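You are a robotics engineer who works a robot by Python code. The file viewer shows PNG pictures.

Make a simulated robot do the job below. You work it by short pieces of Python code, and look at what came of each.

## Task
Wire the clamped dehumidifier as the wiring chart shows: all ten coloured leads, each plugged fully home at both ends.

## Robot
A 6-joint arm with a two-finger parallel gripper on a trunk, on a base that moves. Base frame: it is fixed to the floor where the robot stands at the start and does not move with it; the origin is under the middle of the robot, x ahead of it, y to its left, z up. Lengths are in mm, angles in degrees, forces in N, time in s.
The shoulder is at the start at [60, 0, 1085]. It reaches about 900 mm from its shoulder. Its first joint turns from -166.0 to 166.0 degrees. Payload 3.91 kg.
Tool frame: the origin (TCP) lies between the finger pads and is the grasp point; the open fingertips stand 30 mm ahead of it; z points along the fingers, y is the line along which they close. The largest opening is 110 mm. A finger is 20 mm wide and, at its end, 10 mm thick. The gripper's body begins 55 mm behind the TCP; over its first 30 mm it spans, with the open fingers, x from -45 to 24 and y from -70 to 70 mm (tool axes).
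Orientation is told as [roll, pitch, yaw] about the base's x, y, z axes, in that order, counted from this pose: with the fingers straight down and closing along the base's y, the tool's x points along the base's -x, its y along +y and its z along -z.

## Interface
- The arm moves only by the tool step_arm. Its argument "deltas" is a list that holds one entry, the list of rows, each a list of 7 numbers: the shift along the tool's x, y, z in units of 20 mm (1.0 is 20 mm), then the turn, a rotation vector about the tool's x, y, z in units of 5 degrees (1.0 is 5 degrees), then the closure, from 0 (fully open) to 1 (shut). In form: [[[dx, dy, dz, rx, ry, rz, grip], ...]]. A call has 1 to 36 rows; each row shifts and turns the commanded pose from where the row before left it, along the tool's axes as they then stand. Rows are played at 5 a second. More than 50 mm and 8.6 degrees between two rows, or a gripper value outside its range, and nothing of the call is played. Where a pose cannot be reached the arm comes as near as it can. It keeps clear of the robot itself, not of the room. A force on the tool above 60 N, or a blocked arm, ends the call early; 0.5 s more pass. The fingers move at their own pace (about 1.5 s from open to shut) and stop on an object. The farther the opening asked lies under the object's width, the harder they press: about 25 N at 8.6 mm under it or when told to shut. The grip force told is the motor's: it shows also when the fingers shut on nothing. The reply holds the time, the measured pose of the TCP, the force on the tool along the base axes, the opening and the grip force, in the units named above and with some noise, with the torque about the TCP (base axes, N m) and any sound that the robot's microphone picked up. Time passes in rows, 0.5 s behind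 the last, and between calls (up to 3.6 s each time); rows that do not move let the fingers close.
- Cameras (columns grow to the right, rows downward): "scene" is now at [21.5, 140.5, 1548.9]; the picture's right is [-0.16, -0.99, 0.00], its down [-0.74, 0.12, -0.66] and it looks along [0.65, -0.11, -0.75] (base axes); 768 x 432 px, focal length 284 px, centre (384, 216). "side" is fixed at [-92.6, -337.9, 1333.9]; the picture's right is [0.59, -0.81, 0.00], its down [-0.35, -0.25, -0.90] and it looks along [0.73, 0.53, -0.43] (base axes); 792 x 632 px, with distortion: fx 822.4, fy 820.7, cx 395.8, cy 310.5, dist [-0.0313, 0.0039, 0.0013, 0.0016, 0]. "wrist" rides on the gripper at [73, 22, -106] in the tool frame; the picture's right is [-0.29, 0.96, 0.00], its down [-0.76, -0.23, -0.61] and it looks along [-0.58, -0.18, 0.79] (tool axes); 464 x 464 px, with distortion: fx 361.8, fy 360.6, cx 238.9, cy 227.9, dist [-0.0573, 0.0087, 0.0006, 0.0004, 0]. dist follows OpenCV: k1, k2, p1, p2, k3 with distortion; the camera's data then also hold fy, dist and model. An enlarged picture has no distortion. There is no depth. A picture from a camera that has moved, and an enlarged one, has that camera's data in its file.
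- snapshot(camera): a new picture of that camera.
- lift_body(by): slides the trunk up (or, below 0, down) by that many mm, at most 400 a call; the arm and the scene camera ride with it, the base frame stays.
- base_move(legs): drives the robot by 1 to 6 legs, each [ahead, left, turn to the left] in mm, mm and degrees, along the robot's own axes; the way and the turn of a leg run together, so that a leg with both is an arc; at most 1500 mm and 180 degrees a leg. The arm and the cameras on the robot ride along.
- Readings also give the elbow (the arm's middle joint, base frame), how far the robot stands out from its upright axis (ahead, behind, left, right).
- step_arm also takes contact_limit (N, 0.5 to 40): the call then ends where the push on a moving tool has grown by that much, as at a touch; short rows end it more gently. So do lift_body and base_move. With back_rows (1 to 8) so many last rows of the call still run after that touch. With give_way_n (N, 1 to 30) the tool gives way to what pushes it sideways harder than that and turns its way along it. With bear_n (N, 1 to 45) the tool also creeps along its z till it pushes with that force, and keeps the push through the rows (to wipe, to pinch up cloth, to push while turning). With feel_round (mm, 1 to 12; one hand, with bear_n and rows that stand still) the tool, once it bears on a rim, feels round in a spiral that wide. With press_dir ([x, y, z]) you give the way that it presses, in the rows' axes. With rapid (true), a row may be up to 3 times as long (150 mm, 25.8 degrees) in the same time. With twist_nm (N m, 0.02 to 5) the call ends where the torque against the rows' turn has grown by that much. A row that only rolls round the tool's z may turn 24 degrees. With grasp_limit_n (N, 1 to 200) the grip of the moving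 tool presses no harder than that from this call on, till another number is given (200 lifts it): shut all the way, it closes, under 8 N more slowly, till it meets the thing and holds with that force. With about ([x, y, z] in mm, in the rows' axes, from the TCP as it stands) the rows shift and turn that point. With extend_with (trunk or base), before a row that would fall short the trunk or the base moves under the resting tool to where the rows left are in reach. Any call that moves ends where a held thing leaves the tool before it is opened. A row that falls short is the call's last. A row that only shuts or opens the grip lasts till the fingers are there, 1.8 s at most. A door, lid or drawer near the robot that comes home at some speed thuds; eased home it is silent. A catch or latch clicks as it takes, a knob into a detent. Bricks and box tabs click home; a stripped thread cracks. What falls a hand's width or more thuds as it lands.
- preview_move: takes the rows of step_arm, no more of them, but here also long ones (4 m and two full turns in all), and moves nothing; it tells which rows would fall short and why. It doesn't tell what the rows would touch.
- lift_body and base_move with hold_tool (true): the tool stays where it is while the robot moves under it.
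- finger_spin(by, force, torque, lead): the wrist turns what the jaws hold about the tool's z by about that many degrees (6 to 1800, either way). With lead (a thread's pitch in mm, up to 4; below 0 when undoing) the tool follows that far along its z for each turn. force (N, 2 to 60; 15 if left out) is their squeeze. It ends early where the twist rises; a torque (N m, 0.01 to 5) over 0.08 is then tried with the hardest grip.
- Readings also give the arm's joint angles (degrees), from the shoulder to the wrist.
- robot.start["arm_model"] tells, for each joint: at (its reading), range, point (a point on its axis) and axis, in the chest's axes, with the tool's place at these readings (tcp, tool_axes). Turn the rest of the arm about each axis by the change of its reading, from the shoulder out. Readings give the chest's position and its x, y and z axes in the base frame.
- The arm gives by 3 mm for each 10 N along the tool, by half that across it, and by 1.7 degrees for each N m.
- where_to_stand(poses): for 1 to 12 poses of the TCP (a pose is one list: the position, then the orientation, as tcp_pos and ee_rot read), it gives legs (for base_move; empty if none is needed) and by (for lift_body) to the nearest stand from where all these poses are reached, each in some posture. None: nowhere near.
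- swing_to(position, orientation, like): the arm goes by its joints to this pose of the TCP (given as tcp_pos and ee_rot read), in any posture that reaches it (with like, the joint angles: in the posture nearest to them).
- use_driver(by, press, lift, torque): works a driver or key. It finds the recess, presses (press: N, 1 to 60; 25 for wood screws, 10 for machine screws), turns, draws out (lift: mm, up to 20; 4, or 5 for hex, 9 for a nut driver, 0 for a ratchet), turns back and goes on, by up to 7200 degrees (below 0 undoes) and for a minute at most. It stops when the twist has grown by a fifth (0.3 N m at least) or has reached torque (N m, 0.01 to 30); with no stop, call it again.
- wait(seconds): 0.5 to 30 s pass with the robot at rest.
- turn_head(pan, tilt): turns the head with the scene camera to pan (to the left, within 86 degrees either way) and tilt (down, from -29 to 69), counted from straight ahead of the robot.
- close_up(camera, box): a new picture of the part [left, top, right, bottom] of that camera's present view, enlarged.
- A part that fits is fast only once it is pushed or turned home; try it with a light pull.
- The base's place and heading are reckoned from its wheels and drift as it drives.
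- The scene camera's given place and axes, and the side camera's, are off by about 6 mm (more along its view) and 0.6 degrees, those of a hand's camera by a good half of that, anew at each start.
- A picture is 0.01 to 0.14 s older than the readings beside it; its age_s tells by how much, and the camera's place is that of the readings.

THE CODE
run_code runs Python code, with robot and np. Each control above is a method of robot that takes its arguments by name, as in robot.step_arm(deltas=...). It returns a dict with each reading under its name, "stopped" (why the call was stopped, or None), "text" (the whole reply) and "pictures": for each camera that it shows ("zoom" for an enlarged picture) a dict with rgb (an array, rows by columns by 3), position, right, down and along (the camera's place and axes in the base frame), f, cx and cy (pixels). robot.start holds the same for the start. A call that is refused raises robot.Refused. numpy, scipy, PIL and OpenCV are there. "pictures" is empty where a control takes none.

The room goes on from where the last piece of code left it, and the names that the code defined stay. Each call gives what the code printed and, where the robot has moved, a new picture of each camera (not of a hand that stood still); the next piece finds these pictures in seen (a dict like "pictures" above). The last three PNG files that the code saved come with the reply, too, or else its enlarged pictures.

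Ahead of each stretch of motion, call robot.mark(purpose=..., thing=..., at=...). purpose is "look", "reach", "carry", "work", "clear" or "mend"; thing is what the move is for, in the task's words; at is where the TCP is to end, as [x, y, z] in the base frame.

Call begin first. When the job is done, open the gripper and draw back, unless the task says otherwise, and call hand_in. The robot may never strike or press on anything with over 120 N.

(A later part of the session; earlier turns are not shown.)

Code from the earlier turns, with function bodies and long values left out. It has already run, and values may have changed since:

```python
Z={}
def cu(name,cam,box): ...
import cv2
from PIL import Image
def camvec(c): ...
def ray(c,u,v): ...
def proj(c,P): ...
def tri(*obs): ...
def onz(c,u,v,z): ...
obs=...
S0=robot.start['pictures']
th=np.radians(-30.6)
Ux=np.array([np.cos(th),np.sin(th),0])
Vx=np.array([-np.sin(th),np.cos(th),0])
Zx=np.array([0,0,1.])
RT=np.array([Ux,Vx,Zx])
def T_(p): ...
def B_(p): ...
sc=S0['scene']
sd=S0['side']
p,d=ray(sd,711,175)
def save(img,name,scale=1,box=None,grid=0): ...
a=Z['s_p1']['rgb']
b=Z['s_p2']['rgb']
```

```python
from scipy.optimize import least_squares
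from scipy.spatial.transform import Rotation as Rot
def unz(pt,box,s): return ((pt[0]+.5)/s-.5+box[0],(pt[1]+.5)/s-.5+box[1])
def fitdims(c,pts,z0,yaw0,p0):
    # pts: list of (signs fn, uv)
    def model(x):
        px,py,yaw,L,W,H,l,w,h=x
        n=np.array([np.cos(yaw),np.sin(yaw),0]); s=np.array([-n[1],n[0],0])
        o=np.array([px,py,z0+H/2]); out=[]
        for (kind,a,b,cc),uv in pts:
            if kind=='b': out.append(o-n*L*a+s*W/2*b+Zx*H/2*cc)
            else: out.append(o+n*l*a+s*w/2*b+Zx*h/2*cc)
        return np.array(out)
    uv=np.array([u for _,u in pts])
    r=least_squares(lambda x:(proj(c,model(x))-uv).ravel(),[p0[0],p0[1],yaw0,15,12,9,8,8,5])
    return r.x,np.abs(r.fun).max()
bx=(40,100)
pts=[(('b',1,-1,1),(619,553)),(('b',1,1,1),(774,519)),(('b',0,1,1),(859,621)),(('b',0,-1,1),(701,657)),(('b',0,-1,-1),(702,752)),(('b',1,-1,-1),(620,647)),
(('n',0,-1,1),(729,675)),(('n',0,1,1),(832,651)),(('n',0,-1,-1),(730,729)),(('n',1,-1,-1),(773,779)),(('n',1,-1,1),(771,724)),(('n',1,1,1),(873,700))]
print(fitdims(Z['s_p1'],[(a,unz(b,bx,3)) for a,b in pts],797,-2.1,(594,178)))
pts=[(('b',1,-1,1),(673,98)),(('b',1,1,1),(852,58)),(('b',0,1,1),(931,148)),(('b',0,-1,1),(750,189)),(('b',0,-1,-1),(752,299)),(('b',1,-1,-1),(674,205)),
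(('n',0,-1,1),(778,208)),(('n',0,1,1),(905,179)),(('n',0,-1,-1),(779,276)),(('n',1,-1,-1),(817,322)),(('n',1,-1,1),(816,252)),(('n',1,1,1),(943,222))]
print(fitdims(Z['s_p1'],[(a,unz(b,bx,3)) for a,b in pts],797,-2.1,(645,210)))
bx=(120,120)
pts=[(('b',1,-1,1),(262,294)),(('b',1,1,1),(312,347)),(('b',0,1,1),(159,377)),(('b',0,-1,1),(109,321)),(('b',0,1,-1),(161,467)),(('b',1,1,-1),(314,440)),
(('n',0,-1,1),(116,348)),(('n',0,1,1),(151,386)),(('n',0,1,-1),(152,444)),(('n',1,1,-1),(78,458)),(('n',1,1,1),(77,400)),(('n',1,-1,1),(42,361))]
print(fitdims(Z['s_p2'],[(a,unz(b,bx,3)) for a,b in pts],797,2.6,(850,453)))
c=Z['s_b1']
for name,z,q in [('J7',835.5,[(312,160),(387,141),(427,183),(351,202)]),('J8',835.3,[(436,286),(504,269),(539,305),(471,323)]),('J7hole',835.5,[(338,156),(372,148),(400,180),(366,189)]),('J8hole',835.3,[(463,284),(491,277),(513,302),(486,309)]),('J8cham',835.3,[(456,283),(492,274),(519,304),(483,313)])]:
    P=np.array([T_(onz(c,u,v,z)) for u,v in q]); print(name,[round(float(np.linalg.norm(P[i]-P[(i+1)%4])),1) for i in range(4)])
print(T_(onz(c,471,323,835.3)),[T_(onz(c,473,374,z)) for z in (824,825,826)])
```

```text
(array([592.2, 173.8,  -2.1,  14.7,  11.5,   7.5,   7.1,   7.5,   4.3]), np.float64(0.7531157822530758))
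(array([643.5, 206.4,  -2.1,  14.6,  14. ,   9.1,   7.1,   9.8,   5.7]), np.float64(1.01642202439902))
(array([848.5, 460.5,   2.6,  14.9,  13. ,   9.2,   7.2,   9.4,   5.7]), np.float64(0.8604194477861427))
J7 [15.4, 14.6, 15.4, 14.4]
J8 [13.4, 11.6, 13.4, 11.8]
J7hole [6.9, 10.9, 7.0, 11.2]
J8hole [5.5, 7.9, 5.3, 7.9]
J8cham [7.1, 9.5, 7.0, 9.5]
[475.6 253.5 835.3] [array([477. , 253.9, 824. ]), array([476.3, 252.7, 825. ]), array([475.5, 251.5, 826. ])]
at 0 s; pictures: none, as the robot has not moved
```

```python
AM=robot.start['arm_model']
R0=np.diag([-1.,1,-1])
def rpy2R(e): return Rot.from_euler('xyz',e,degrees=True).as_matrix()@R0
def R2rpy(R): return Rot.from_matrix(R@R0).as_euler('xyz',degrees=True)
def Rz(a): a=np.radians(a); c,s=np.cos(a),np.sin(a); return np.array([[c,-s,0],[s,c,0],[0,0,1]])
def Ry(a): a=np.radians(a); c,s=np.cos(a),np.sin(a); return np.array([[c,0,s],[0,1,0],[-s,0,c]])
def Rx(a): a=np.radians(a); c,s=np.cos(a),np.sin(a); return np.array([[1,0,0],[0,c,-s],[0,s,c]])
# simplified model: q=(j1,j2,j4,j5,j6,j7)
SH=np.array([59.8,-0.5,0.2])
q0=np.array([-7.89,4.89,95.19,0,79.91,7.88])
e0=Ry(-4.89)@Rz(-7.89)@(np.array([60.8,-0.6,365.4])-SH)
w0=Ry(-4.89-95.19)@Rz(-7.89)@(np.array([383.3,44.1,277.1])-np.array([60.8,-0.6,365.4]))
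print(e0,w0,Ry(-4.89-95.19)@Rz(-7.89)@np.array([0.9753,0.1352,-0.1749]))
e0[1]=0;w0[1]=0
LIM=np.array([[-164,164],[-84,118],[2,152],[-164,164],[-115,115],[-172,172]],float)
def fk(q):
    A=Rz(-q[0])@Ry(q[1]); E=SH+A@e0; A=A@Ry(q[2]); W=E+A@w0
    R=A@Rz(q[3])@Ry(q[4])@Rz(q[5])
    return W+205*R[:,2],R,E,W
print(fk(q0))
def ik(p,R):
    W=p-205*R[:,2]-SH; out=[]
    a1=np.degrees(np.arctan2(W[1],W[0])); r=np.hypot(W[0],W[1]); d=np.hypot(r,W[2])
    l1=np.linalg.norm(e0); l2=np.linalg.norm(w0); b1=np.degrees(np.arctan2(e0[0],e0[2])); b2=np.degrees(np.arctan2(w0[0],w0[2]))
    c=(d*d-l1*l1-l2*l2)/(2*l1*l2)
    if abs(c)>1: return []
    g=np.degrees(np.arccos(c)); ph=np.degrees(np.arctan2(r,W[2]))
    al=np.degrees(np.arctan2(l2*np.sin(np.radians(g)),l1+l2*c))
    j2=ph-al-b1; j4=g+b1-b2
    A=Rz(a1)@Ry(j2+j4); M=A.T@R
    import warnings
    with warnings.catch_warnings():
        warnings.simplefilter('ignore'); a,b,cc=Rot.from_matrix(M).as_euler('ZYZ',degrees=True)
    wr=lambda x:(x+180)%360-180
    return [np.array([-a1,j2,j4,a,b,cc]),np.array([-a1,j2,j4,wr(a+180),-b,wr(cc+180)])]
def margin(q): return float(np.min(np.minimum(q-LIM[:,0],LIM[:,1]-q)))
def graspR(n,k,theta,camup=True):
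    t=np.radians(theta); z=np.cos(t)*n-np.sin(t)*k; x=np.sin(t)*n+np.cos(t)*k
    if not camup: x=-x
    return np.array([x,np.cross(z,x),z]).T
eU=np.array([1.,0,0]);eV=np.array([0,1.,0]);eZ=np.array([0,0,1.])
def hd(a): return np.array([np.cos(np.radians(a)),np.sin(np.radians(a)),0])
poses={}
for nme,(u,v,a) in dict(blueA=(469,401,-106),blueB=(540,645,74),yelA=(421,456,-90),yelB=(423,709,90),pinkA=(394,504,-90),pinkB=(396,729,90),blackA=(448,510,-90),blackB=(452,841,90),greenA=(566,554,-90),greenB=(569,805,90),orA=(627,406,-78),orB=(640,661,75),redB=(800,852,-10),brownB=(713,826,0)).items():
    R=graspR(hd(a),eZ,35); poses[nme]=(np.array([u,v,808])-30*R[:,2],R)
for nme,(u,v,z,k,t) in dict(COOL1=(624,300,930,1,35),MAINS=(624,140,930,1,35),J1=(524,307,845,-1,30),J6=(524,163,845,-1,30),V12=(439,309,838,-1,35),AC=(438,147,838,-1,35)).items():
    R=graspR(-eZ,k*eU,t); poses[nme]=(np.array([u,v,z])-30*R[:,2],R)
for bU,bV,bz in [(55,350,1085),(55,450,1085),(55,400,1145)]:
    print('---',bU,bV,bz)
    for nme,(p,R) in poses.items():
        s=ik(p-np.array([bU,bV,bz]),R)
        print(nme,[(np.round(q).astype(int).tolist(),round(margin(q))) for q in s])
```

```text
[-30.2  -0.2 364. ] [ 30.   0. 336.] [-0.  0.  1.]
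(array([383.3,  44.3,  72.1]), array([[-1., -0.,  0.],
       [-0.,  1.,  0.],
       [-0.,  0., -1.]]), array([ 60.8,  -0.4, 365.4]), array([383.3,  44.3, 277.1]))
--- 55 350 1085
blueA [([-30, 68, 81, -35, 79, -21], 36), ([-30, 68, 81, 145, -79, 159], 13)]
blueB [([-17, 64, 98, 109, 47, 21], 54), ([-17, 64, 98, -71, -47, -159], 13)]
yelA [([-44, 66, 90, -38, 73, -18], 42), ([-44, 66, 90, 142, -73, 162], 10)]
yelB [([-28, 63, 105, 110, 50, 14], 47), ([-28, 63, 105, -70, -50, -166], 6)]
pinkA [([-51, 67, 87, -32, 77, -17], 38), ([-51, 67, 87, 148, -77, 163], 9)]
pinkB [([-34, 63, 107, 117, 50, 11], 45), ([-34, 63, 107, -63, -50, -169], 3)]
blackA [([-47, 69, 78, -35, 81, -22], 34), ([-47, 69, 78, 145, -81, 158], 14)]
blackB [([-42, 67, 86, 110, 41, 32], 51), ([-42, 67, 86, -70, -41, -148], 24)]
greenA [([-41, 81, 47, -38, 94, -36], 21), ([-41, 81, 47, 142, -94, 144], 21)]
greenB [([-30, 72, 69, 87, 45, 50], 46), ([-30, 72, 69, -93, -45, -130], 42)]
orA [([-27, 73, 67, -56, 72, -40], 43), ([-27, 73, 67, 124, -72, 140], 32)]
orB [([-15, 70, 77, 92, 45, 42], 48), ([-15, 70, 77, -88, -45, -138], 34)]
redB []
brownB [([-50, 85, 38, -73, 41, -78], 33), ([-50, 85, 38, 107, -41, 102], 33)]
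COOL1 [([4, 69, 36, -3, 109, 176], -4), ([4, 69, 36, 177, -109, -4], -13)]
MAINS [([18, 77, 20, -11, 116, 160], -1), ([18, 77, 20, 169, -116, -20], -5)]
J1 [([8, 42, 120, 160, 12, -168], 4), ([8, 42, 120, -20, -12, 12], 32)]
J6 [([33, 44, 111, 94, 16, -124], 41), ([33, 44, 111, -86, -16, 56], 41)]
V12 [([12, 45, 137, 168, 37, 179], -7), ([12, 45, 137, -12, -37, -1], 15)]
AC [([47, 45, 123, 116, 28, -161], 11), ([47, 45, 123, -64, -28, 19], 29)]
--- 55 450 1085
blueA [([-19, 66, 90, -46, 70, -21], 45), ([-19, 66, 90, 134, -70, 159], 13)]
blueB [([-2, 63, 101, 96, 52, 19], 51), ([-2, 63, 101, -84, -52, -161], 11)]
yelA [([-33, 63, 102, -50, 64, -13], 50), ([-33, 63, 102, 130, -64, 167], 5)]
yelB [([-12, 62, 111, 98, 54, 8], 41), ([-12, 62, 111, -82, -54, -172], 0)]
pinkA [([-41, 63, 101, -42, 66, -13], 49), ([-41, 63, 101, 138, -66, 167], 5)]
pinkB [([-17, 63, 115, 105, 54, 3], 37), ([-17, 63, 115, -75, -54, -177], -5)]
blackA [([-37, 65, 92, -44, 70, -19], 45), ([-37, 65, 92, 136, -70, 161], 11)]
blackB [([-31, 64, 98, 107, 48, 22], 54), ([-31, 64, 98, -73, -48, -158], 14)]
greenA [([-33, 74, 65, -44, 82, -34], 33), ([-33, 74, 65, 136, -82, 146], 26)]
greenB [([-20, 69, 79, 85, 51, 40], 49), ([-20, 69, 79, -95, -51, -140], 32)]
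orA [([-17, 70, 76, -65, 64, -38], 48), ([-17, 70, 76, 115, -64, 142], 30)]
orB [([-3, 69, 80, 84, 52, 39], 49), ([-3, 69, 80, -96, -52, -141], 31)]
redB [([-41, 92, 22, -64, 46, -90], 20), ([-41, 92, 22, 116, -46, 90], 20)]
brownB [([-43, 75, 61, -94, 34, -57], 43), ([-43, 75, 61, 86, -34, 123], 43)]
COOL1 [([13, 73, 29, -8, 112, 166], 3), ([13, 73, 29, 172, -112, -14], -8)]
MAINS []
J1 [([26, 43, 115, 113, 14, -137], 35), ([26, 43, 115, -67, -14, 43], 37)]
J6 [([44, 49, 99, 65, 23, -103], 53), ([44, 49, 99, -115, -23, 77], 49)]
V12 [([37, 44, 130, 138, 30, -173], -1), ([37, 44, 130, -42, -30, 7], 22)]
AC [([58, 48, 109, 85, 29, -137], 35), ([58, 48, 109, -95, -29, 43], 43)]
--- 55 400 1145
blueA [([-25, 76, 81, -41, 71, -18], 42), ([-25, 76, 81, 139, -71, 162], 10)]
blueB [([-9, 73, 95, 107, 51, 13], 45), ([-9, 73, 95, -73, -51, -167], 5)]
yelA [([-39, 74, 92, -45, 65, -12], 44), ([-39, 74, 92, 135, -65, 168], 4)]
yelB [([-21, 73, 103, 108, 54, 4], 45), ([-21, 73, 103, -72, -54, -176], -4)]
pinkA [([-47, 74, 90, -37, 68, -12], 44), ([-47, 74, 90, 143, -68, 168], 4)]
pinkB [([-26, 73, 106, 116, 55, 1], 45), ([-26, 73, 106, -64, -55, -179], -7)]
blackA [([-42, 76, 81, -40, 72, -18], 42), ([-42, 76, 81, 140, -72, 162], 10)]
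blackB [([-36, 75, 87, 113, 46, 20], 43), ([-36, 75, 87, -67, -46, -160], 12)]
greenA [([-38, 85, 52, -41, 86, -33], 29), ([-38, 85, 52, 139, -86, 147], 25)]
greenB [([-25, 79, 70, 90, 48, 40], 39), ([-25, 79, 70, -90, -48, -140], 32)]
orA [([-22, 80, 67, -62, 66, -36], 38), ([-22, 80, 67, 118, -66, 144], 28)]
orB [([-9, 78, 74, 92, 48, 35], 40), ([-9, 78, 74, -88, -48, -145], 27)]
redB []
brownB [([-46, 87, 45, -86, 36, -64], 31), ([-46, 87, 45, 94, -36, 116], 31)]
COOL1 [([9, 76, 34, -5, 105, 171], 1), ([9, 76, 34, 175, -105, -9], -11)]
MAINS [([22, 88, 7, -14, 117, 155], -2), ([22, 88, 7, 166, -117, -25], -2)]
J1 [([18, 54, 116, 154, 20, -171], 1), ([18, 54, 116, -26, -20, 9], 36)]
J6 [([39, 56, 103, 100, 19, -136], 36), ([39, 56, 103, -80, -19, 44], 49)]
V12 [([26, 59, 131, 159, 44, 174], -2), ([26, 59, 131, -21, -44, -6], 21)]
AC [([53, 57, 113, 114, 30, -165], 7), ([53, 57, 113, -66, -30, 15], 39)]
at 0 s; pictures: none, as the robot has not moved
```

```python
cu('c_base','scene',[300,260,620,432])
cu('s_base','side',[0,330,420,632])
cu('c_hs','scene',[380,170,500,250])
for bU,bV,bz in [(100,450,1145),(140,470,1085),(140,470,1145),(170,470,1145)]:
    print('---',bU,bV,bz)
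    for nme,(p,R) in poses.items():
        s=ik(p-np.array([bU,bV,bz]),R)
        print(nme,[(np.round(q).astype(int).tolist(),round(margin(q))) for q in s])
```

```text
--- 100 450 1145
blueA [([-21, 74, 93, -47, 63, -12], 44), ([-21, 74, 93, 133, -63, 168], 4)]
blueB [([-2, 73, 104, 106, 54, 4], 45), ([-2, 73, 104, -74, -54, -176], -4)]
yelA [([-37, 73, 104, -51, 57, -3], 45), ([-37, 73, 104, 129, -57, 177], -5)]
yelB [([-14, 74, 113, 109, 57, -8], 39), ([-14, 74, 113, -71, -57, 172], 0)]
pinkA [([-47, 73, 102, -41, 59, -4], 45), ([-47, 73, 102, 139, -59, 176], -4)]
pinkB [([-20, 75, 116, 117, 59, -12], 36), ([-20, 75, 116, -63, -59, 168], 4)]
blackA [([-41, 74, 94, -43, 64, -10], 44), ([-41, 74, 94, 137, -64, 170], 2)]
blackB [([-34, 73, 99, 119, 51, 8], 45), ([-34, 73, 99, -61, -51, -172], 0)]
greenA [([-36, 79, 69, -43, 77, -26], 38), ([-36, 79, 69, 137, -77, 154], 18)]
greenB [([-22, 75, 83, 95, 50, 27], 43), ([-22, 75, 83, -85, -50, -153], 19)]
orA [([-19, 76, 81, -69, 61, -27], 42), ([-19, 76, 81, 111, -61, 153], 19)]
orB [([-3, 75, 85, 93, 51, 25], 43), ([-3, 75, 85, -87, -51, -155], 17)]
redB [([-44, 93, 31, -73, 44, -75], 25), ([-44, 93, 31, 107, -44, 105], 25)]
brownB [([-46, 80, 65, -103, 37, -43], 38), ([-46, 80, 65, 77, -37, 137], 35)]
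COOL1 [([14, 70, 47, -8, 97, 167], 5), ([14, 70, 47, 172, -97, -13], -8)]
MAINS [([27, 81, 23, -16, 108, 152], 7), ([27, 81, 23, 164, -108, -28], 0)]
J1 [([30, 54, 120, 143, 24, -172], 0), ([30, 54, 120, -37, -24, 8], 32)]
J6 [([49, 56, 103, 89, 22, -134], 38), ([49, 56, 103, -91, -22, 46], 49)]
V12 [([44, 60, 132, 145, 44, 168], 4), ([44, 60, 132, -35, -44, -12], 20)]
AC [([65, 58, 110, 97, 31, -158], 14), ([65, 58, 110, -83, -31, 22], 42)]
--- 140 470 1085
blueA [([-20, 63, 107, -49, 62, -10], 45), ([-20, 63, 107, 131, -62, 170], 2)]
blueB [([2, 63, 116, 103, 55, 2], 36), ([2, 63, 116, -77, -55, -178], -6)]
yelA [([-39, 63, 116, -51, 56, -1], 36), ([-39, 63, 116, 129, -56, 179], -7)]
yelB [([-12, 65, 125, 108, 58, -12], 27), ([-12, 65, 125, -72, -58, 168], 4)]
pinkA [([-49, 63, 114, -39, 58, -3], 38), ([-49, 63, 114, 141, -58, 177], -5)]
pinkB [([-19, 66, 128, 117, 61, -16], 24), ([-19, 66, 128, -63, -61, 164], 8)]
blackA [([-43, 63, 107, -42, 62, -8], 45), ([-43, 63, 107, 138, -62, 172], 0)]
blackB [([-35, 62, 112, 122, 52, 5], 40), ([-35, 62, 112, -58, -52, -175], -3)]
greenA [([-37, 68, 84, -43, 74, -23], 41), ([-37, 68, 84, 137, -74, 157], 15)]
greenB [([-21, 64, 97, 97, 50, 23], 54), ([-21, 64, 97, -83, -50, -157], 15)]
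orA [([-18, 65, 95, -71, 60, -24], 53), ([-18, 65, 95, 109, -60, 156], 16)]
orB [([-1, 64, 98, 92, 52, 22], 54), ([-1, 64, 98, -88, -52, -158], 14)]
redB [([-45, 79, 52, -79, 43, -65], 39), ([-45, 79, 52, 101, -43, 115], 39)]
brownB [([-48, 69, 79, -105, 39, -38], 49), ([-48, 69, 79, 75, -39, 142], 30)]
COOL1 [([17, 59, 57, -10, 97, 165], 7), ([17, 59, 57, 170, -97, -15], -6)]
MAINS [([31, 70, 35, -18, 105, 149], 10), ([31, 70, 35, 162, -105, -31], 2)]
J1 [([38, 40, 126, 120, 21, -156], 16), ([38, 40, 126, -60, -21, 24], 26)]
J6 [([56, 46, 106, 70, 26, -120], 46), ([56, 46, 106, -110, -26, 60], 46)]
V12 [([57, 45, 138, 126, 36, 177], -5), ([57, 45, 138, -54, -36, -3], 14)]
AC [([72, 47, 112, 77, 34, -143], 29), ([72, 47, 112, -103, -34, 37], 40)]
--- 140 470 1145
blueA [([-20, 73, 101, -51, 58, -5], 45), ([-20, 73, 101, 129, -58, 175], -3)]
blueB [([2, 74, 110, 107, 56, -5], 42), ([2, 74, 110, -73, -56, 175], -3)]
yelA [([-39, 74, 111, -54, 52, 5], 41), ([-39, 74, 111, 126, -52, -175], -3)]
yelB [([-12, 77, 119, 112, 60, -18], 33), ([-12, 77, 119, -68, -60, 162], 10)]
pinkA [([-49, 73, 109, -41, 53, 2], 43), ([-49, 73, 109, 139, -53, -178], -6)]
pinkB [([-19, 78, 122, 120, 63, -21], 30), ([-19, 78, 122, -60, -63, 159], 13)]
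blackA [([-43, 73, 102, -44, 59, -5], 45), ([-43, 73, 102, 136, -59, 175], -3)]
blackB [([-35, 73, 107, 125, 55, 0], 39), ([-35, 73, 107, -55, -55, 180], -8)]
greenA [([-37, 76, 79, -44, 72, -20], 42), ([-37, 76, 79, 136, -72, 160], 12)]
greenB [([-21, 74, 92, 101, 51, 17], 44), ([-21, 74, 92, -79, -51, -163], 9)]
orA [([-18, 74, 90, -74, 58, -19], 44), ([-18, 74, 90, 106, -58, 161], 11)]
orB [([-1, 74, 93, 96, 52, 17], 44), ([-1, 74, 93, -84, -52, -163], 9)]
redB [([-45, 87, 47, -82, 43, -61], 31), ([-45, 87, 47, 98, -43, 119], 31)]
brownB [([-48, 77, 75, -109, 40, -33], 41), ([-48, 77, 75, 71, -40, 147], 25)]
COOL1 [([17, 65, 58, -10, 91, 166], 6), ([17, 65, 58, 170, -91, -14], -6)]
MAINS [([31, 75, 35, -17, 100, 151], 15), ([31, 75, 35, 163, -100, -29], 1)]
J1 [([38, 54, 123, 138, 28, -176], -4), ([38, 54, 123, -42, -28, 4], 29)]
J6 [([56, 56, 104, 86, 25, -137], 35), ([56, 56, 104, -94, -25, 43], 48)]
V12 [([57, 61, 133, 136, 44, 163], 9), ([57, 61, 133, -44, -44, -17], 19)]
AC [([72, 58, 109, 88, 33, -157], 15), ([72, 58, 109, -92, -33, 23], 43)]
--- 170 470 1145
blueA [([-22, 73, 106, -52, 56, -1], 45), ([-22, 73, 106, 128, -56, 179], -7)]
blueB [([2, 75, 115, 110, 58, -11], 37), ([2, 75, 115, -70, -58, 169], 3)]
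yelA [([-43, 75, 114, -52, 49, 9], 38), ([-43, 75, 114, 128, -49, -171], 1)]
yelB [([-14, 79, 123, 116, 63, -24], 29), ([-14, 79, 123, -64, -63, 156], 16)]
pinkA [([-54, 74, 111, -38, 51, 4], 41), ([-54, 74, 111, 142, -51, -176], -4)]
pinkB [([-22, 81, 125, 125, 68, -26], 27), ([-22, 81, 125, -55, -68, 154], 18)]
blackA [([-47, 73, 105, -42, 56, -1], 45), ([-47, 73, 105, 138, -56, 179], -7)]
blackB [([-39, 74, 111, 131, 58, -4], 33), ([-39, 74, 111, -49, -58, 176], -4)]
greenA [([-39, 75, 84, -42, 69, -17], 43), ([-39, 75, 84, 138, -69, 163], 9)]
greenB [([-23, 73, 97, 106, 52, 12], 45), ([-23, 73, 97, -74, -52, -168], 4)]
orA [([-19, 73, 95, -75, 57, -14], 45), ([-19, 73, 95, 105, -57, 166], 6)]
orB [([-1, 73, 98, 100, 53, 10], 45), ([-1, 73, 98, -80, -53, -170], 2)]
redB [([-48, 84, 53, -85, 44, -55], 34), ([-48, 84, 53, 95, -44, 125], 34)]
brownB [([-51, 76, 79, -110, 42, -29], 42), ([-51, 76, 79, 70, -42, 151], 21)]
COOL1 [([18, 61, 66, -10, 87, 166], 6), ([18, 61, 66, 170, -87, -14], -6)]
MAINS [([32, 71, 45, -18, 95, 151], 20), ([32, 71, 45, 162, -95, -29], 2)]
J1 [([43, 54, 127, 139, 31, 179], -7), ([43, 54, 127, -41, -31, -1], 25)]
J6 [([60, 55, 107, 87, 26, -143], 29), ([60, 55, 107, -93, -26, 37], 45)]
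V12 [([65, 62, 136, 133, 45, 157], 15), ([65, 62, 136, -47, -45, -23], 16)]
AC [([77, 58, 111, 86, 34, -159], 13), ([77, 58, 111, -94, -34, 21], 41)]
at 0 s; pictures: 022_zoom.png, 023_zoom.png, 024_zoom.png
```

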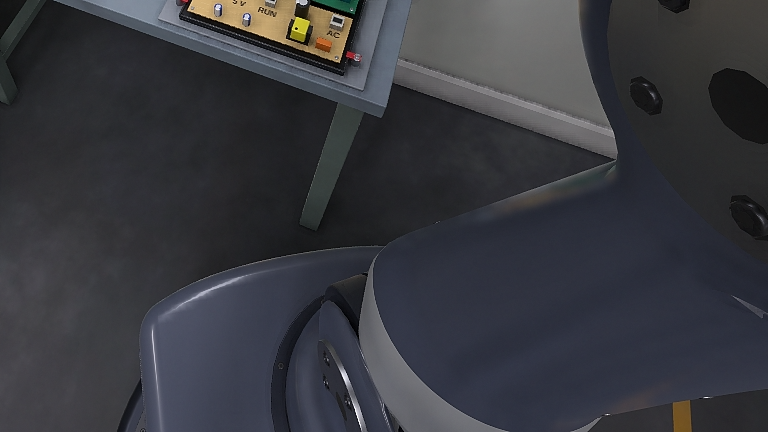

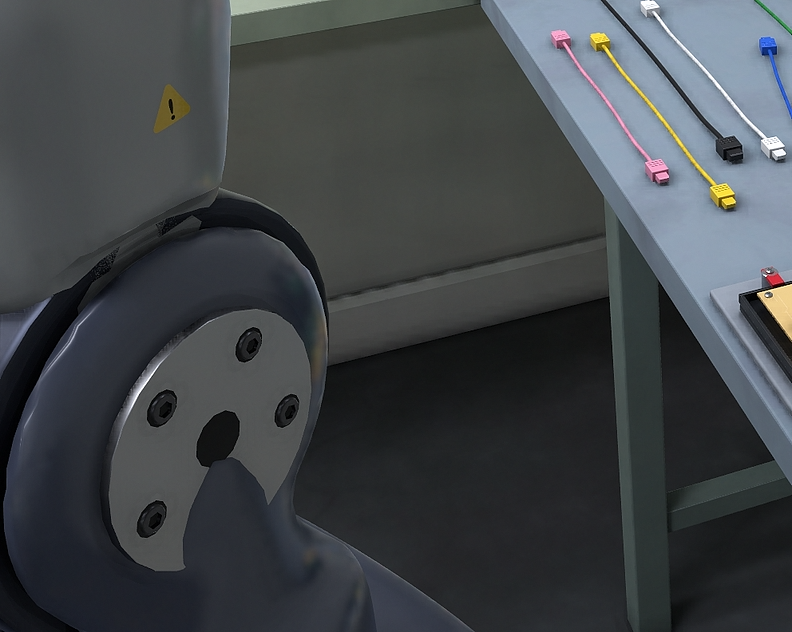

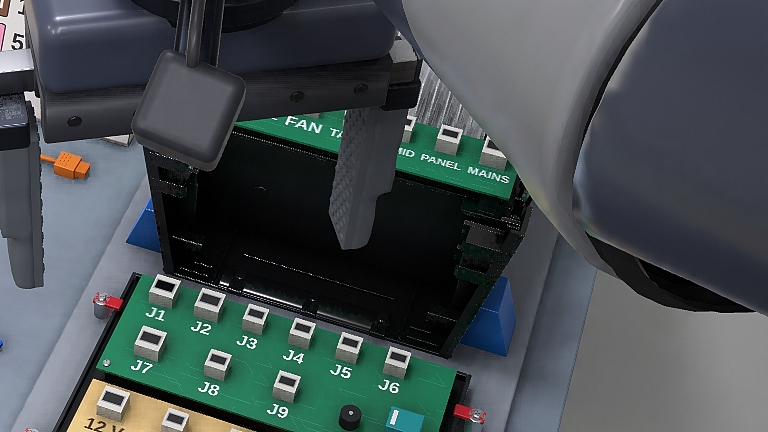

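```python
tgt=B_([65,470,0]); 
d=tgt[:2]-np.array([2.4,-0.2]); turn=-30.7
al=(Rz(-turn/2-0.1)[:2,:2]@d)/np.sinc(turn/2/180)
print(tgt,al)
robot.mark(purpose='reach',thing='the coloured leads on the table',at=B_([449,515,1157]).tolist())
r=robot.base_move(legs=[[float(al[0]),float(al[1]),turn]])
print(r['text'])
print(T_([*r['robot x, y, heading'][:2],0]))
```

```text
[295.2 371.5   0. ] [187.  440.8]
clock: 2.9
tcp_pos: [652.2, 222.7, 1156.8]
ee_rot: [-0.2, 0.0, -31.7]
ft_force: [-0.2, 0.2, 0.3]
torque: [0.0, 0.01, 0.01]
gripper_width: 110.1
gripper_force: 0.1
joint angles: [-7.9, 4.9, 0.0, 95.2, 0.0, 79.9, 7.9]
elbow: [354.1, 351.6, 1451.7]
trunk travel left (down, up): [-525.0, 65.0]
robot x, y, heading: [303.3, 383.5, -31.8]
stands out: [429.0, 296.0, 296.0, 296.0]
chest position: [301.2, 385.4, 1083.4]
chest axes: [[0.8512, -0.5249, -0.0001], [0.5249, 0.8512, -0.0002], [0.0002, 0.0002, 1.0]]
head pan, tilt: [-9.2, 48.5]
[ 65.8 484.5   0. ]
at 3 s; pictures: scene, wrist, side
```

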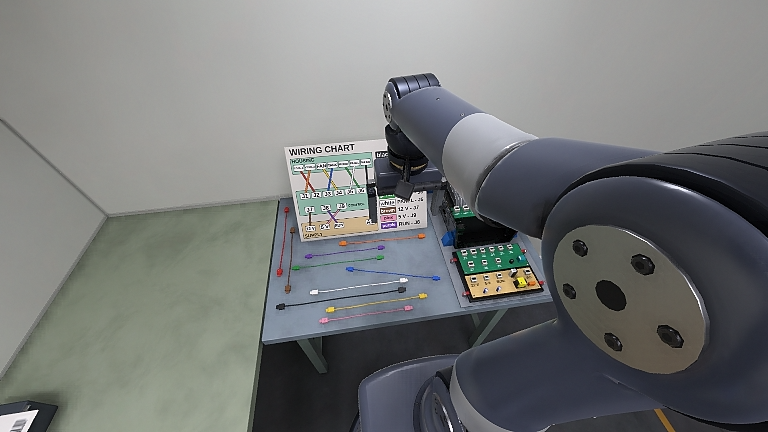

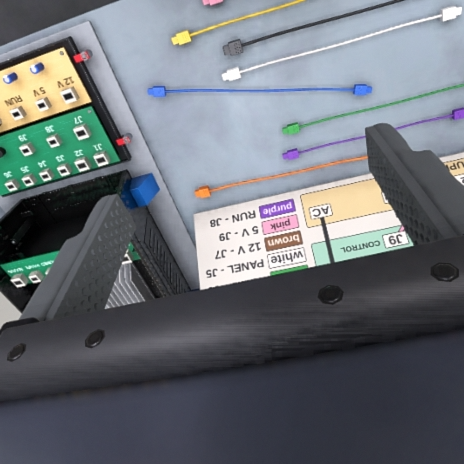

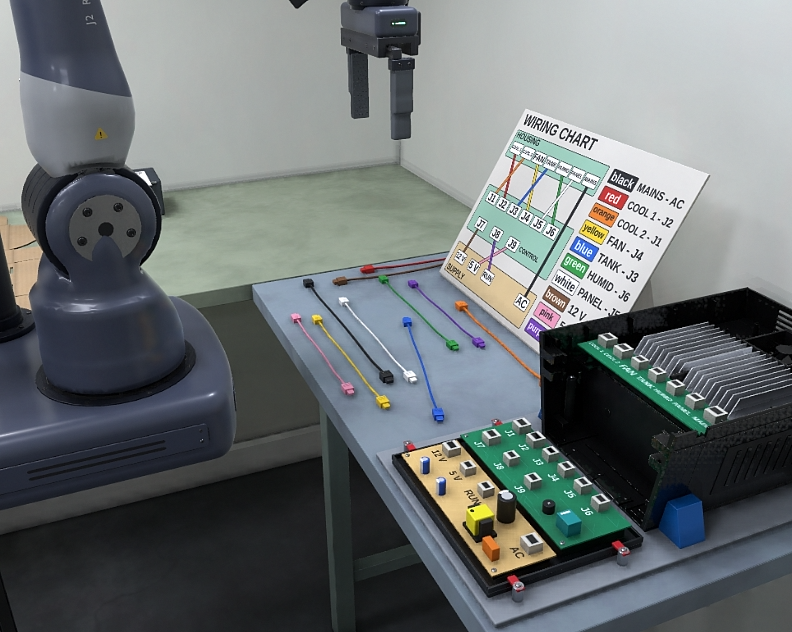

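```python
S1=dict(seen)
c=S1['scene']
for uv in [(360,387),(400,364),(450,355)]: print(T_(onz(c,*uv,918)))
for uv in [(236,425),(215,457),(205,318)]:
    p,d=ray(S1['side'],*uv); p=T_(p); d=T_(d); print(uv,p+d*(318-p[1])/d[1],p+d*(484-p[1])/d[1],p+d*(650-p[1])/d[1])
cu('c1_l','scene',[265,195,445,330])
cu('c1_b','scene',[435,195,555,310])
cu('w1_b','wrist',[0,30,170,200])
```

```text
[210.2 649.8 918. ]
[236.2 564.9 918. ]
[234.3 459.3 918. ]
(236, 425) [214. 318. 906.] [244.8 484.  797.7] [275.6 650.  689.4]
(215, 457) [191.2 318.  875.9] [216.2 484.  760. ] [241.3 650.  644.2]
(205, 318) [ 196.4  318.  1021.3] [222.7 484.  942.2] [249.  650.  863.1]
at 3 s; pictures: 027_zoom.png, 028_zoom.png, 029_zoom.png
```

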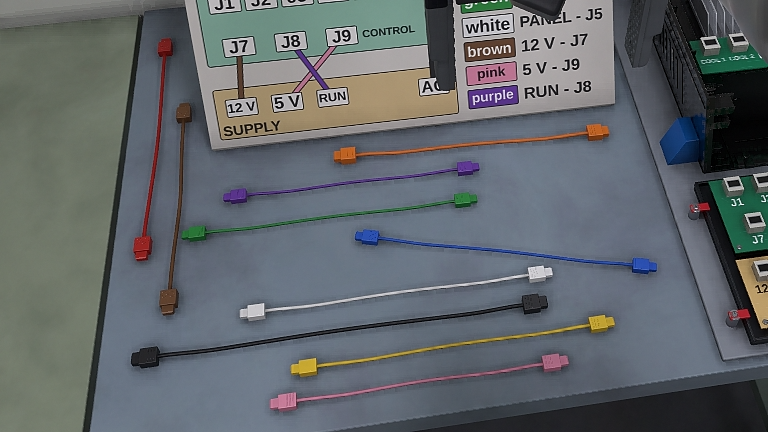

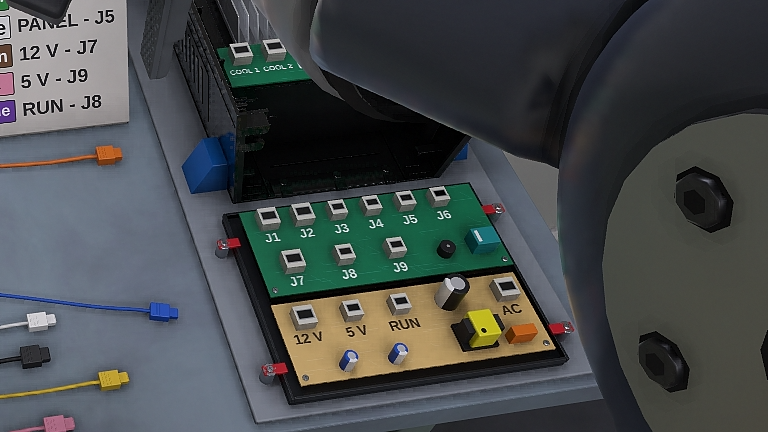

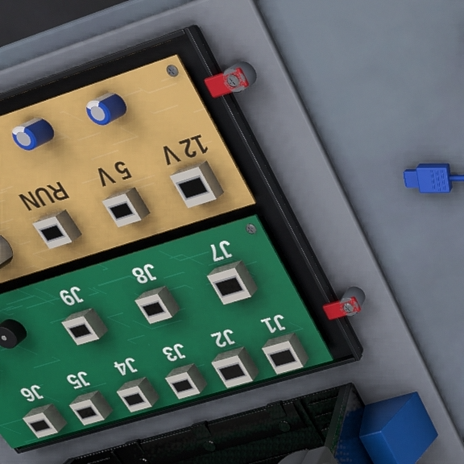

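```python
g=cu('s_g2','side',[280,0,470,150])
rr=robot.wait.__doc__ if hasattr(robot.wait,'__doc__') else ''
Rt=rpy2R(r['ee_rot']); pt=np.array(r['tcp_pos'])
def drawbox(img,c,R,p,lo,hi,col):
    C=np.array([[x,y,z] for x in (lo[0],hi[0]) for y in (lo[1],hi[1]) for z in (lo[2],hi[2])])
    uv=proj(c,C@R.T+p)
    for i in range(8):
        for j in range(i+1,8):
            if bin(i^j).count('1')==1: cv2.line(img,tuple(np.round(uv[i]*16).astype(int)),tuple(np.round(uv[j]*16).astype(int)),col,1,cv2.LINE_AA,4)
im=g['rgb'].copy()
drawbox(im,g,Rt,pt,(-45,-70,-85),(24,70,-55),(255,0,0))
drawbox(im,g,Rt,pt,(-10,-65,0),(10,-55,30),(0,255,0))
drawbox(im,g,Rt,pt,(-10,55,0),(10,65,30),(0,255,0))
Image.fromarray(im).save('a.png')
Image.fromarray(cu('s_hs','side',[520,270,792,540])['rgb']).save('b.png')
Image.fromarray(cu('c1_r','scene',[270,195,350,300])['rgb']).save('c.png')
```

```text
at 3 s; pictures: a.png, b.png, c.png
```

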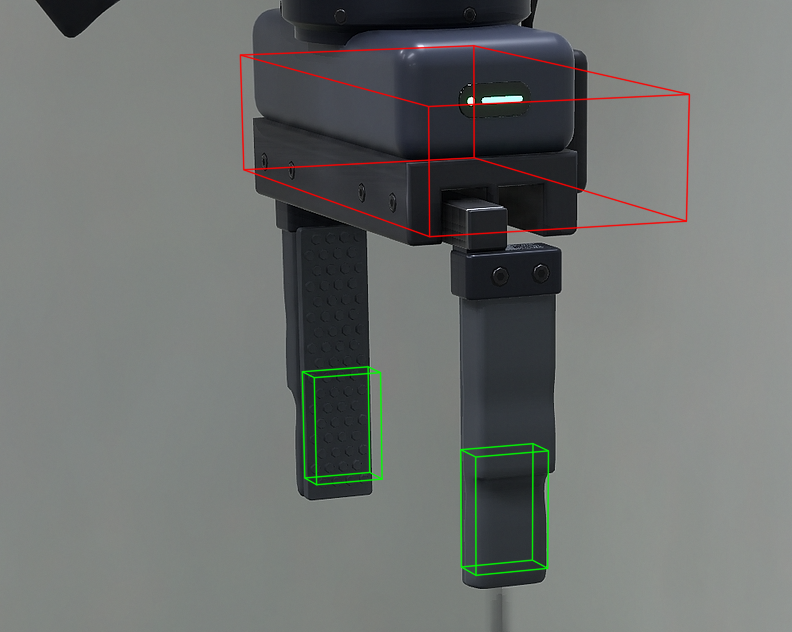

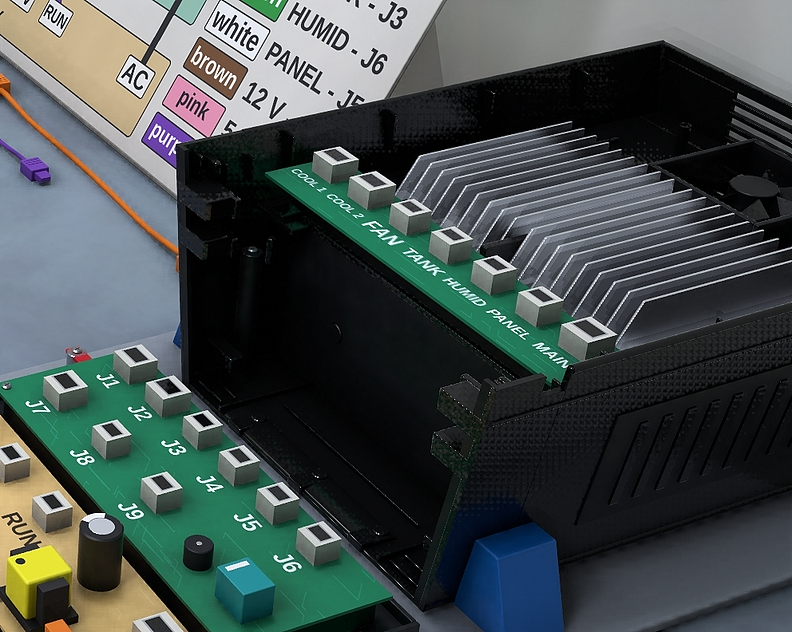

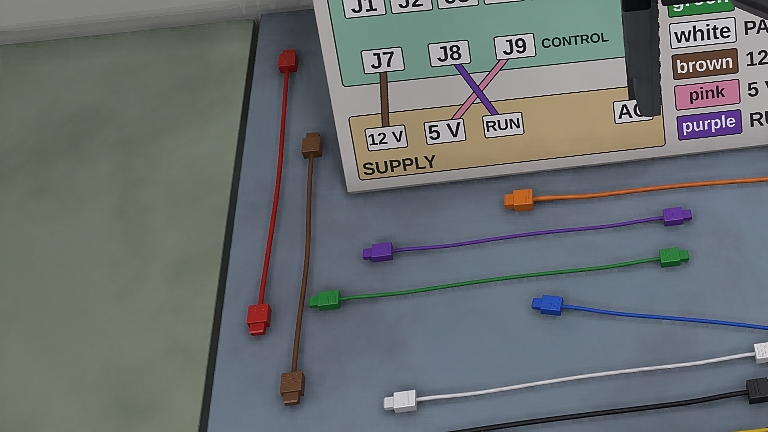

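```python
robot.mark(purpose='reach',thing='the coloured leads on the table',at=B_([499,497,1197]).tolist())
r=robot.base_move(legs=[[50,-24,0]])
r=robot.lift_body(by=40)
print(r['text'])
print(T_([*r['robot x, y, heading'][:2],0]))
```

```text
clock: 5.3
tcp_pos: [684.8, 175.5, 1196.3]
ee_rot: [-0.2, 0.0, -31.6]
ft_force: [0.0, 0.6, 0.3]
torque: [-0.01, -0.03, 0.0]
gripper_width: 110.1
gripper_force: 0.1
joint angles: [-7.9, 5.0, 0.0, 95.3, 0.0, 79.8, 7.9]
elbow: [386.8, 305.3, 1490.9]
trunk travel left (down, up): [-565.0, 25.0]
robot x, y, heading: [333.4, 332.7, -31.6]
stands out: [429.0, 296.0, 296.0, 296.0]
chest position: [334.9, 338.5, 1124.8]
chest axes: [[0.8514, -0.5245, -0.0002], [0.5245, 0.8514, -0.0005], [0.0005, 0.0003, 1.0]]
head pan, tilt: [-9.2, 48.5]
[117.6 456.1   0. ]
at 5 s; pictures: scene, wrist, side
```

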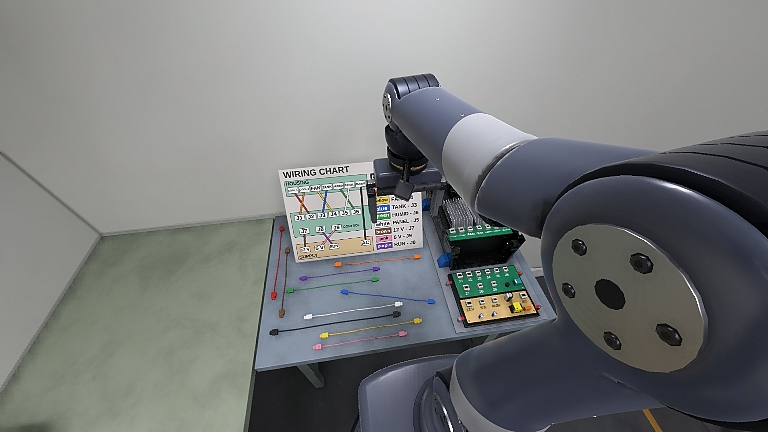

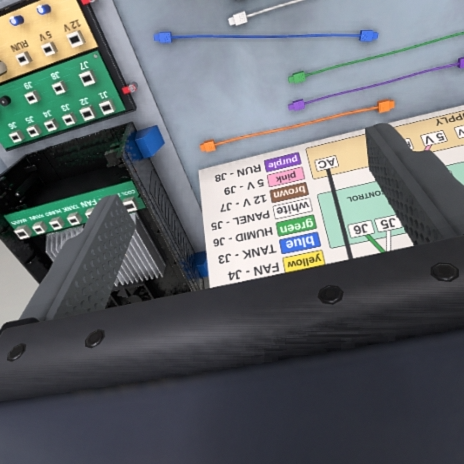

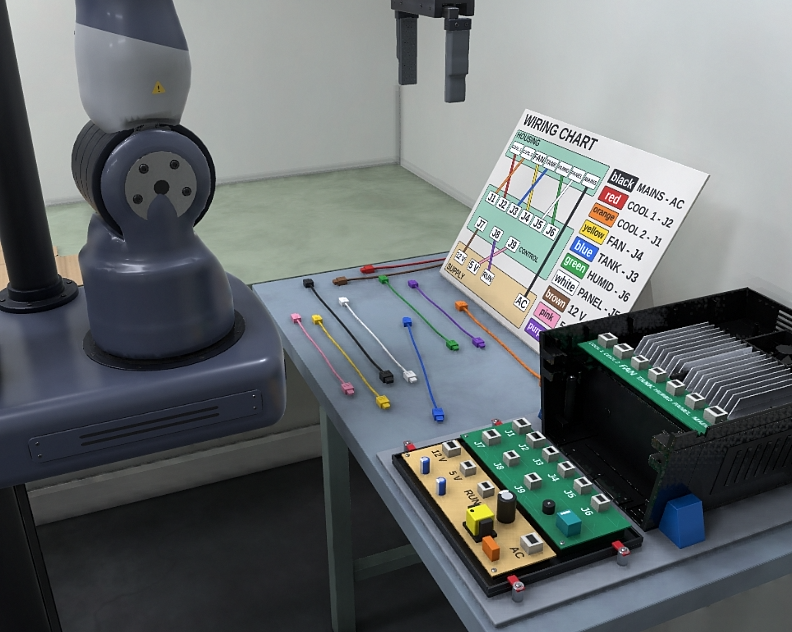

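```python
np.set_printoptions(precision=2,suppress=True,linewidth=170)
for i in range(4):
    s=robot.snapshot(camera='wrist'); w=s['pictures']['wrist']
    print(w['position'],w['right']*1000,w['along']*1000,s.get('tcp_pos'),s.get('ee_rot'))
print(s.keys(), s['text'])
for i in range(3):
    s=robot.snapshot(camera='scene'); w=s['pictures']['scene']
    print(w['position'],w['right']*1000,w['along']*1000)
cu('c2_b','scene',[435,255,545,330])
cu('c2_h','scene',[435,200,545,262])
cu('w2_b','wrist',[0,20,130,150])
```

```text
[ 634.7  232.  1300.4] [749.8 661.7  -0.4] [ 402.5 -456.5 -793.4] None None
[ 634.7  232.  1300.4] [749.8 661.7  -0.4] [ 402.5 -456.5 -793.4] None None
[ 634.7  232.  1300.4] [749.8 661.7  -0.4] [ 402.5 -456.5 -793.4] None None
[ 634.7  232.  1300.4] [749.8 661.7  -0.4] [ 402.5 -456.5 -793.4] None None
dict_keys(['stopped', 'text', 'taken', 'pictures']) taken
[ 425.7  445.8 1588.6] [-654.1 -756.4    0.6] [ 500.9 -433.6 -749. ]
[ 425.7  445.8 1588.6] [-654.1 -756.4    0.6] [ 500.9 -433.6 -749. ]
[ 425.7  445.8 1588.6] [-654.1 -756.4    0.6] [ 500.9 -433.6 -749. ]
at 5 s; pictures: 043_zoom.png, 044_zoom.png, 045_zoom.png
```

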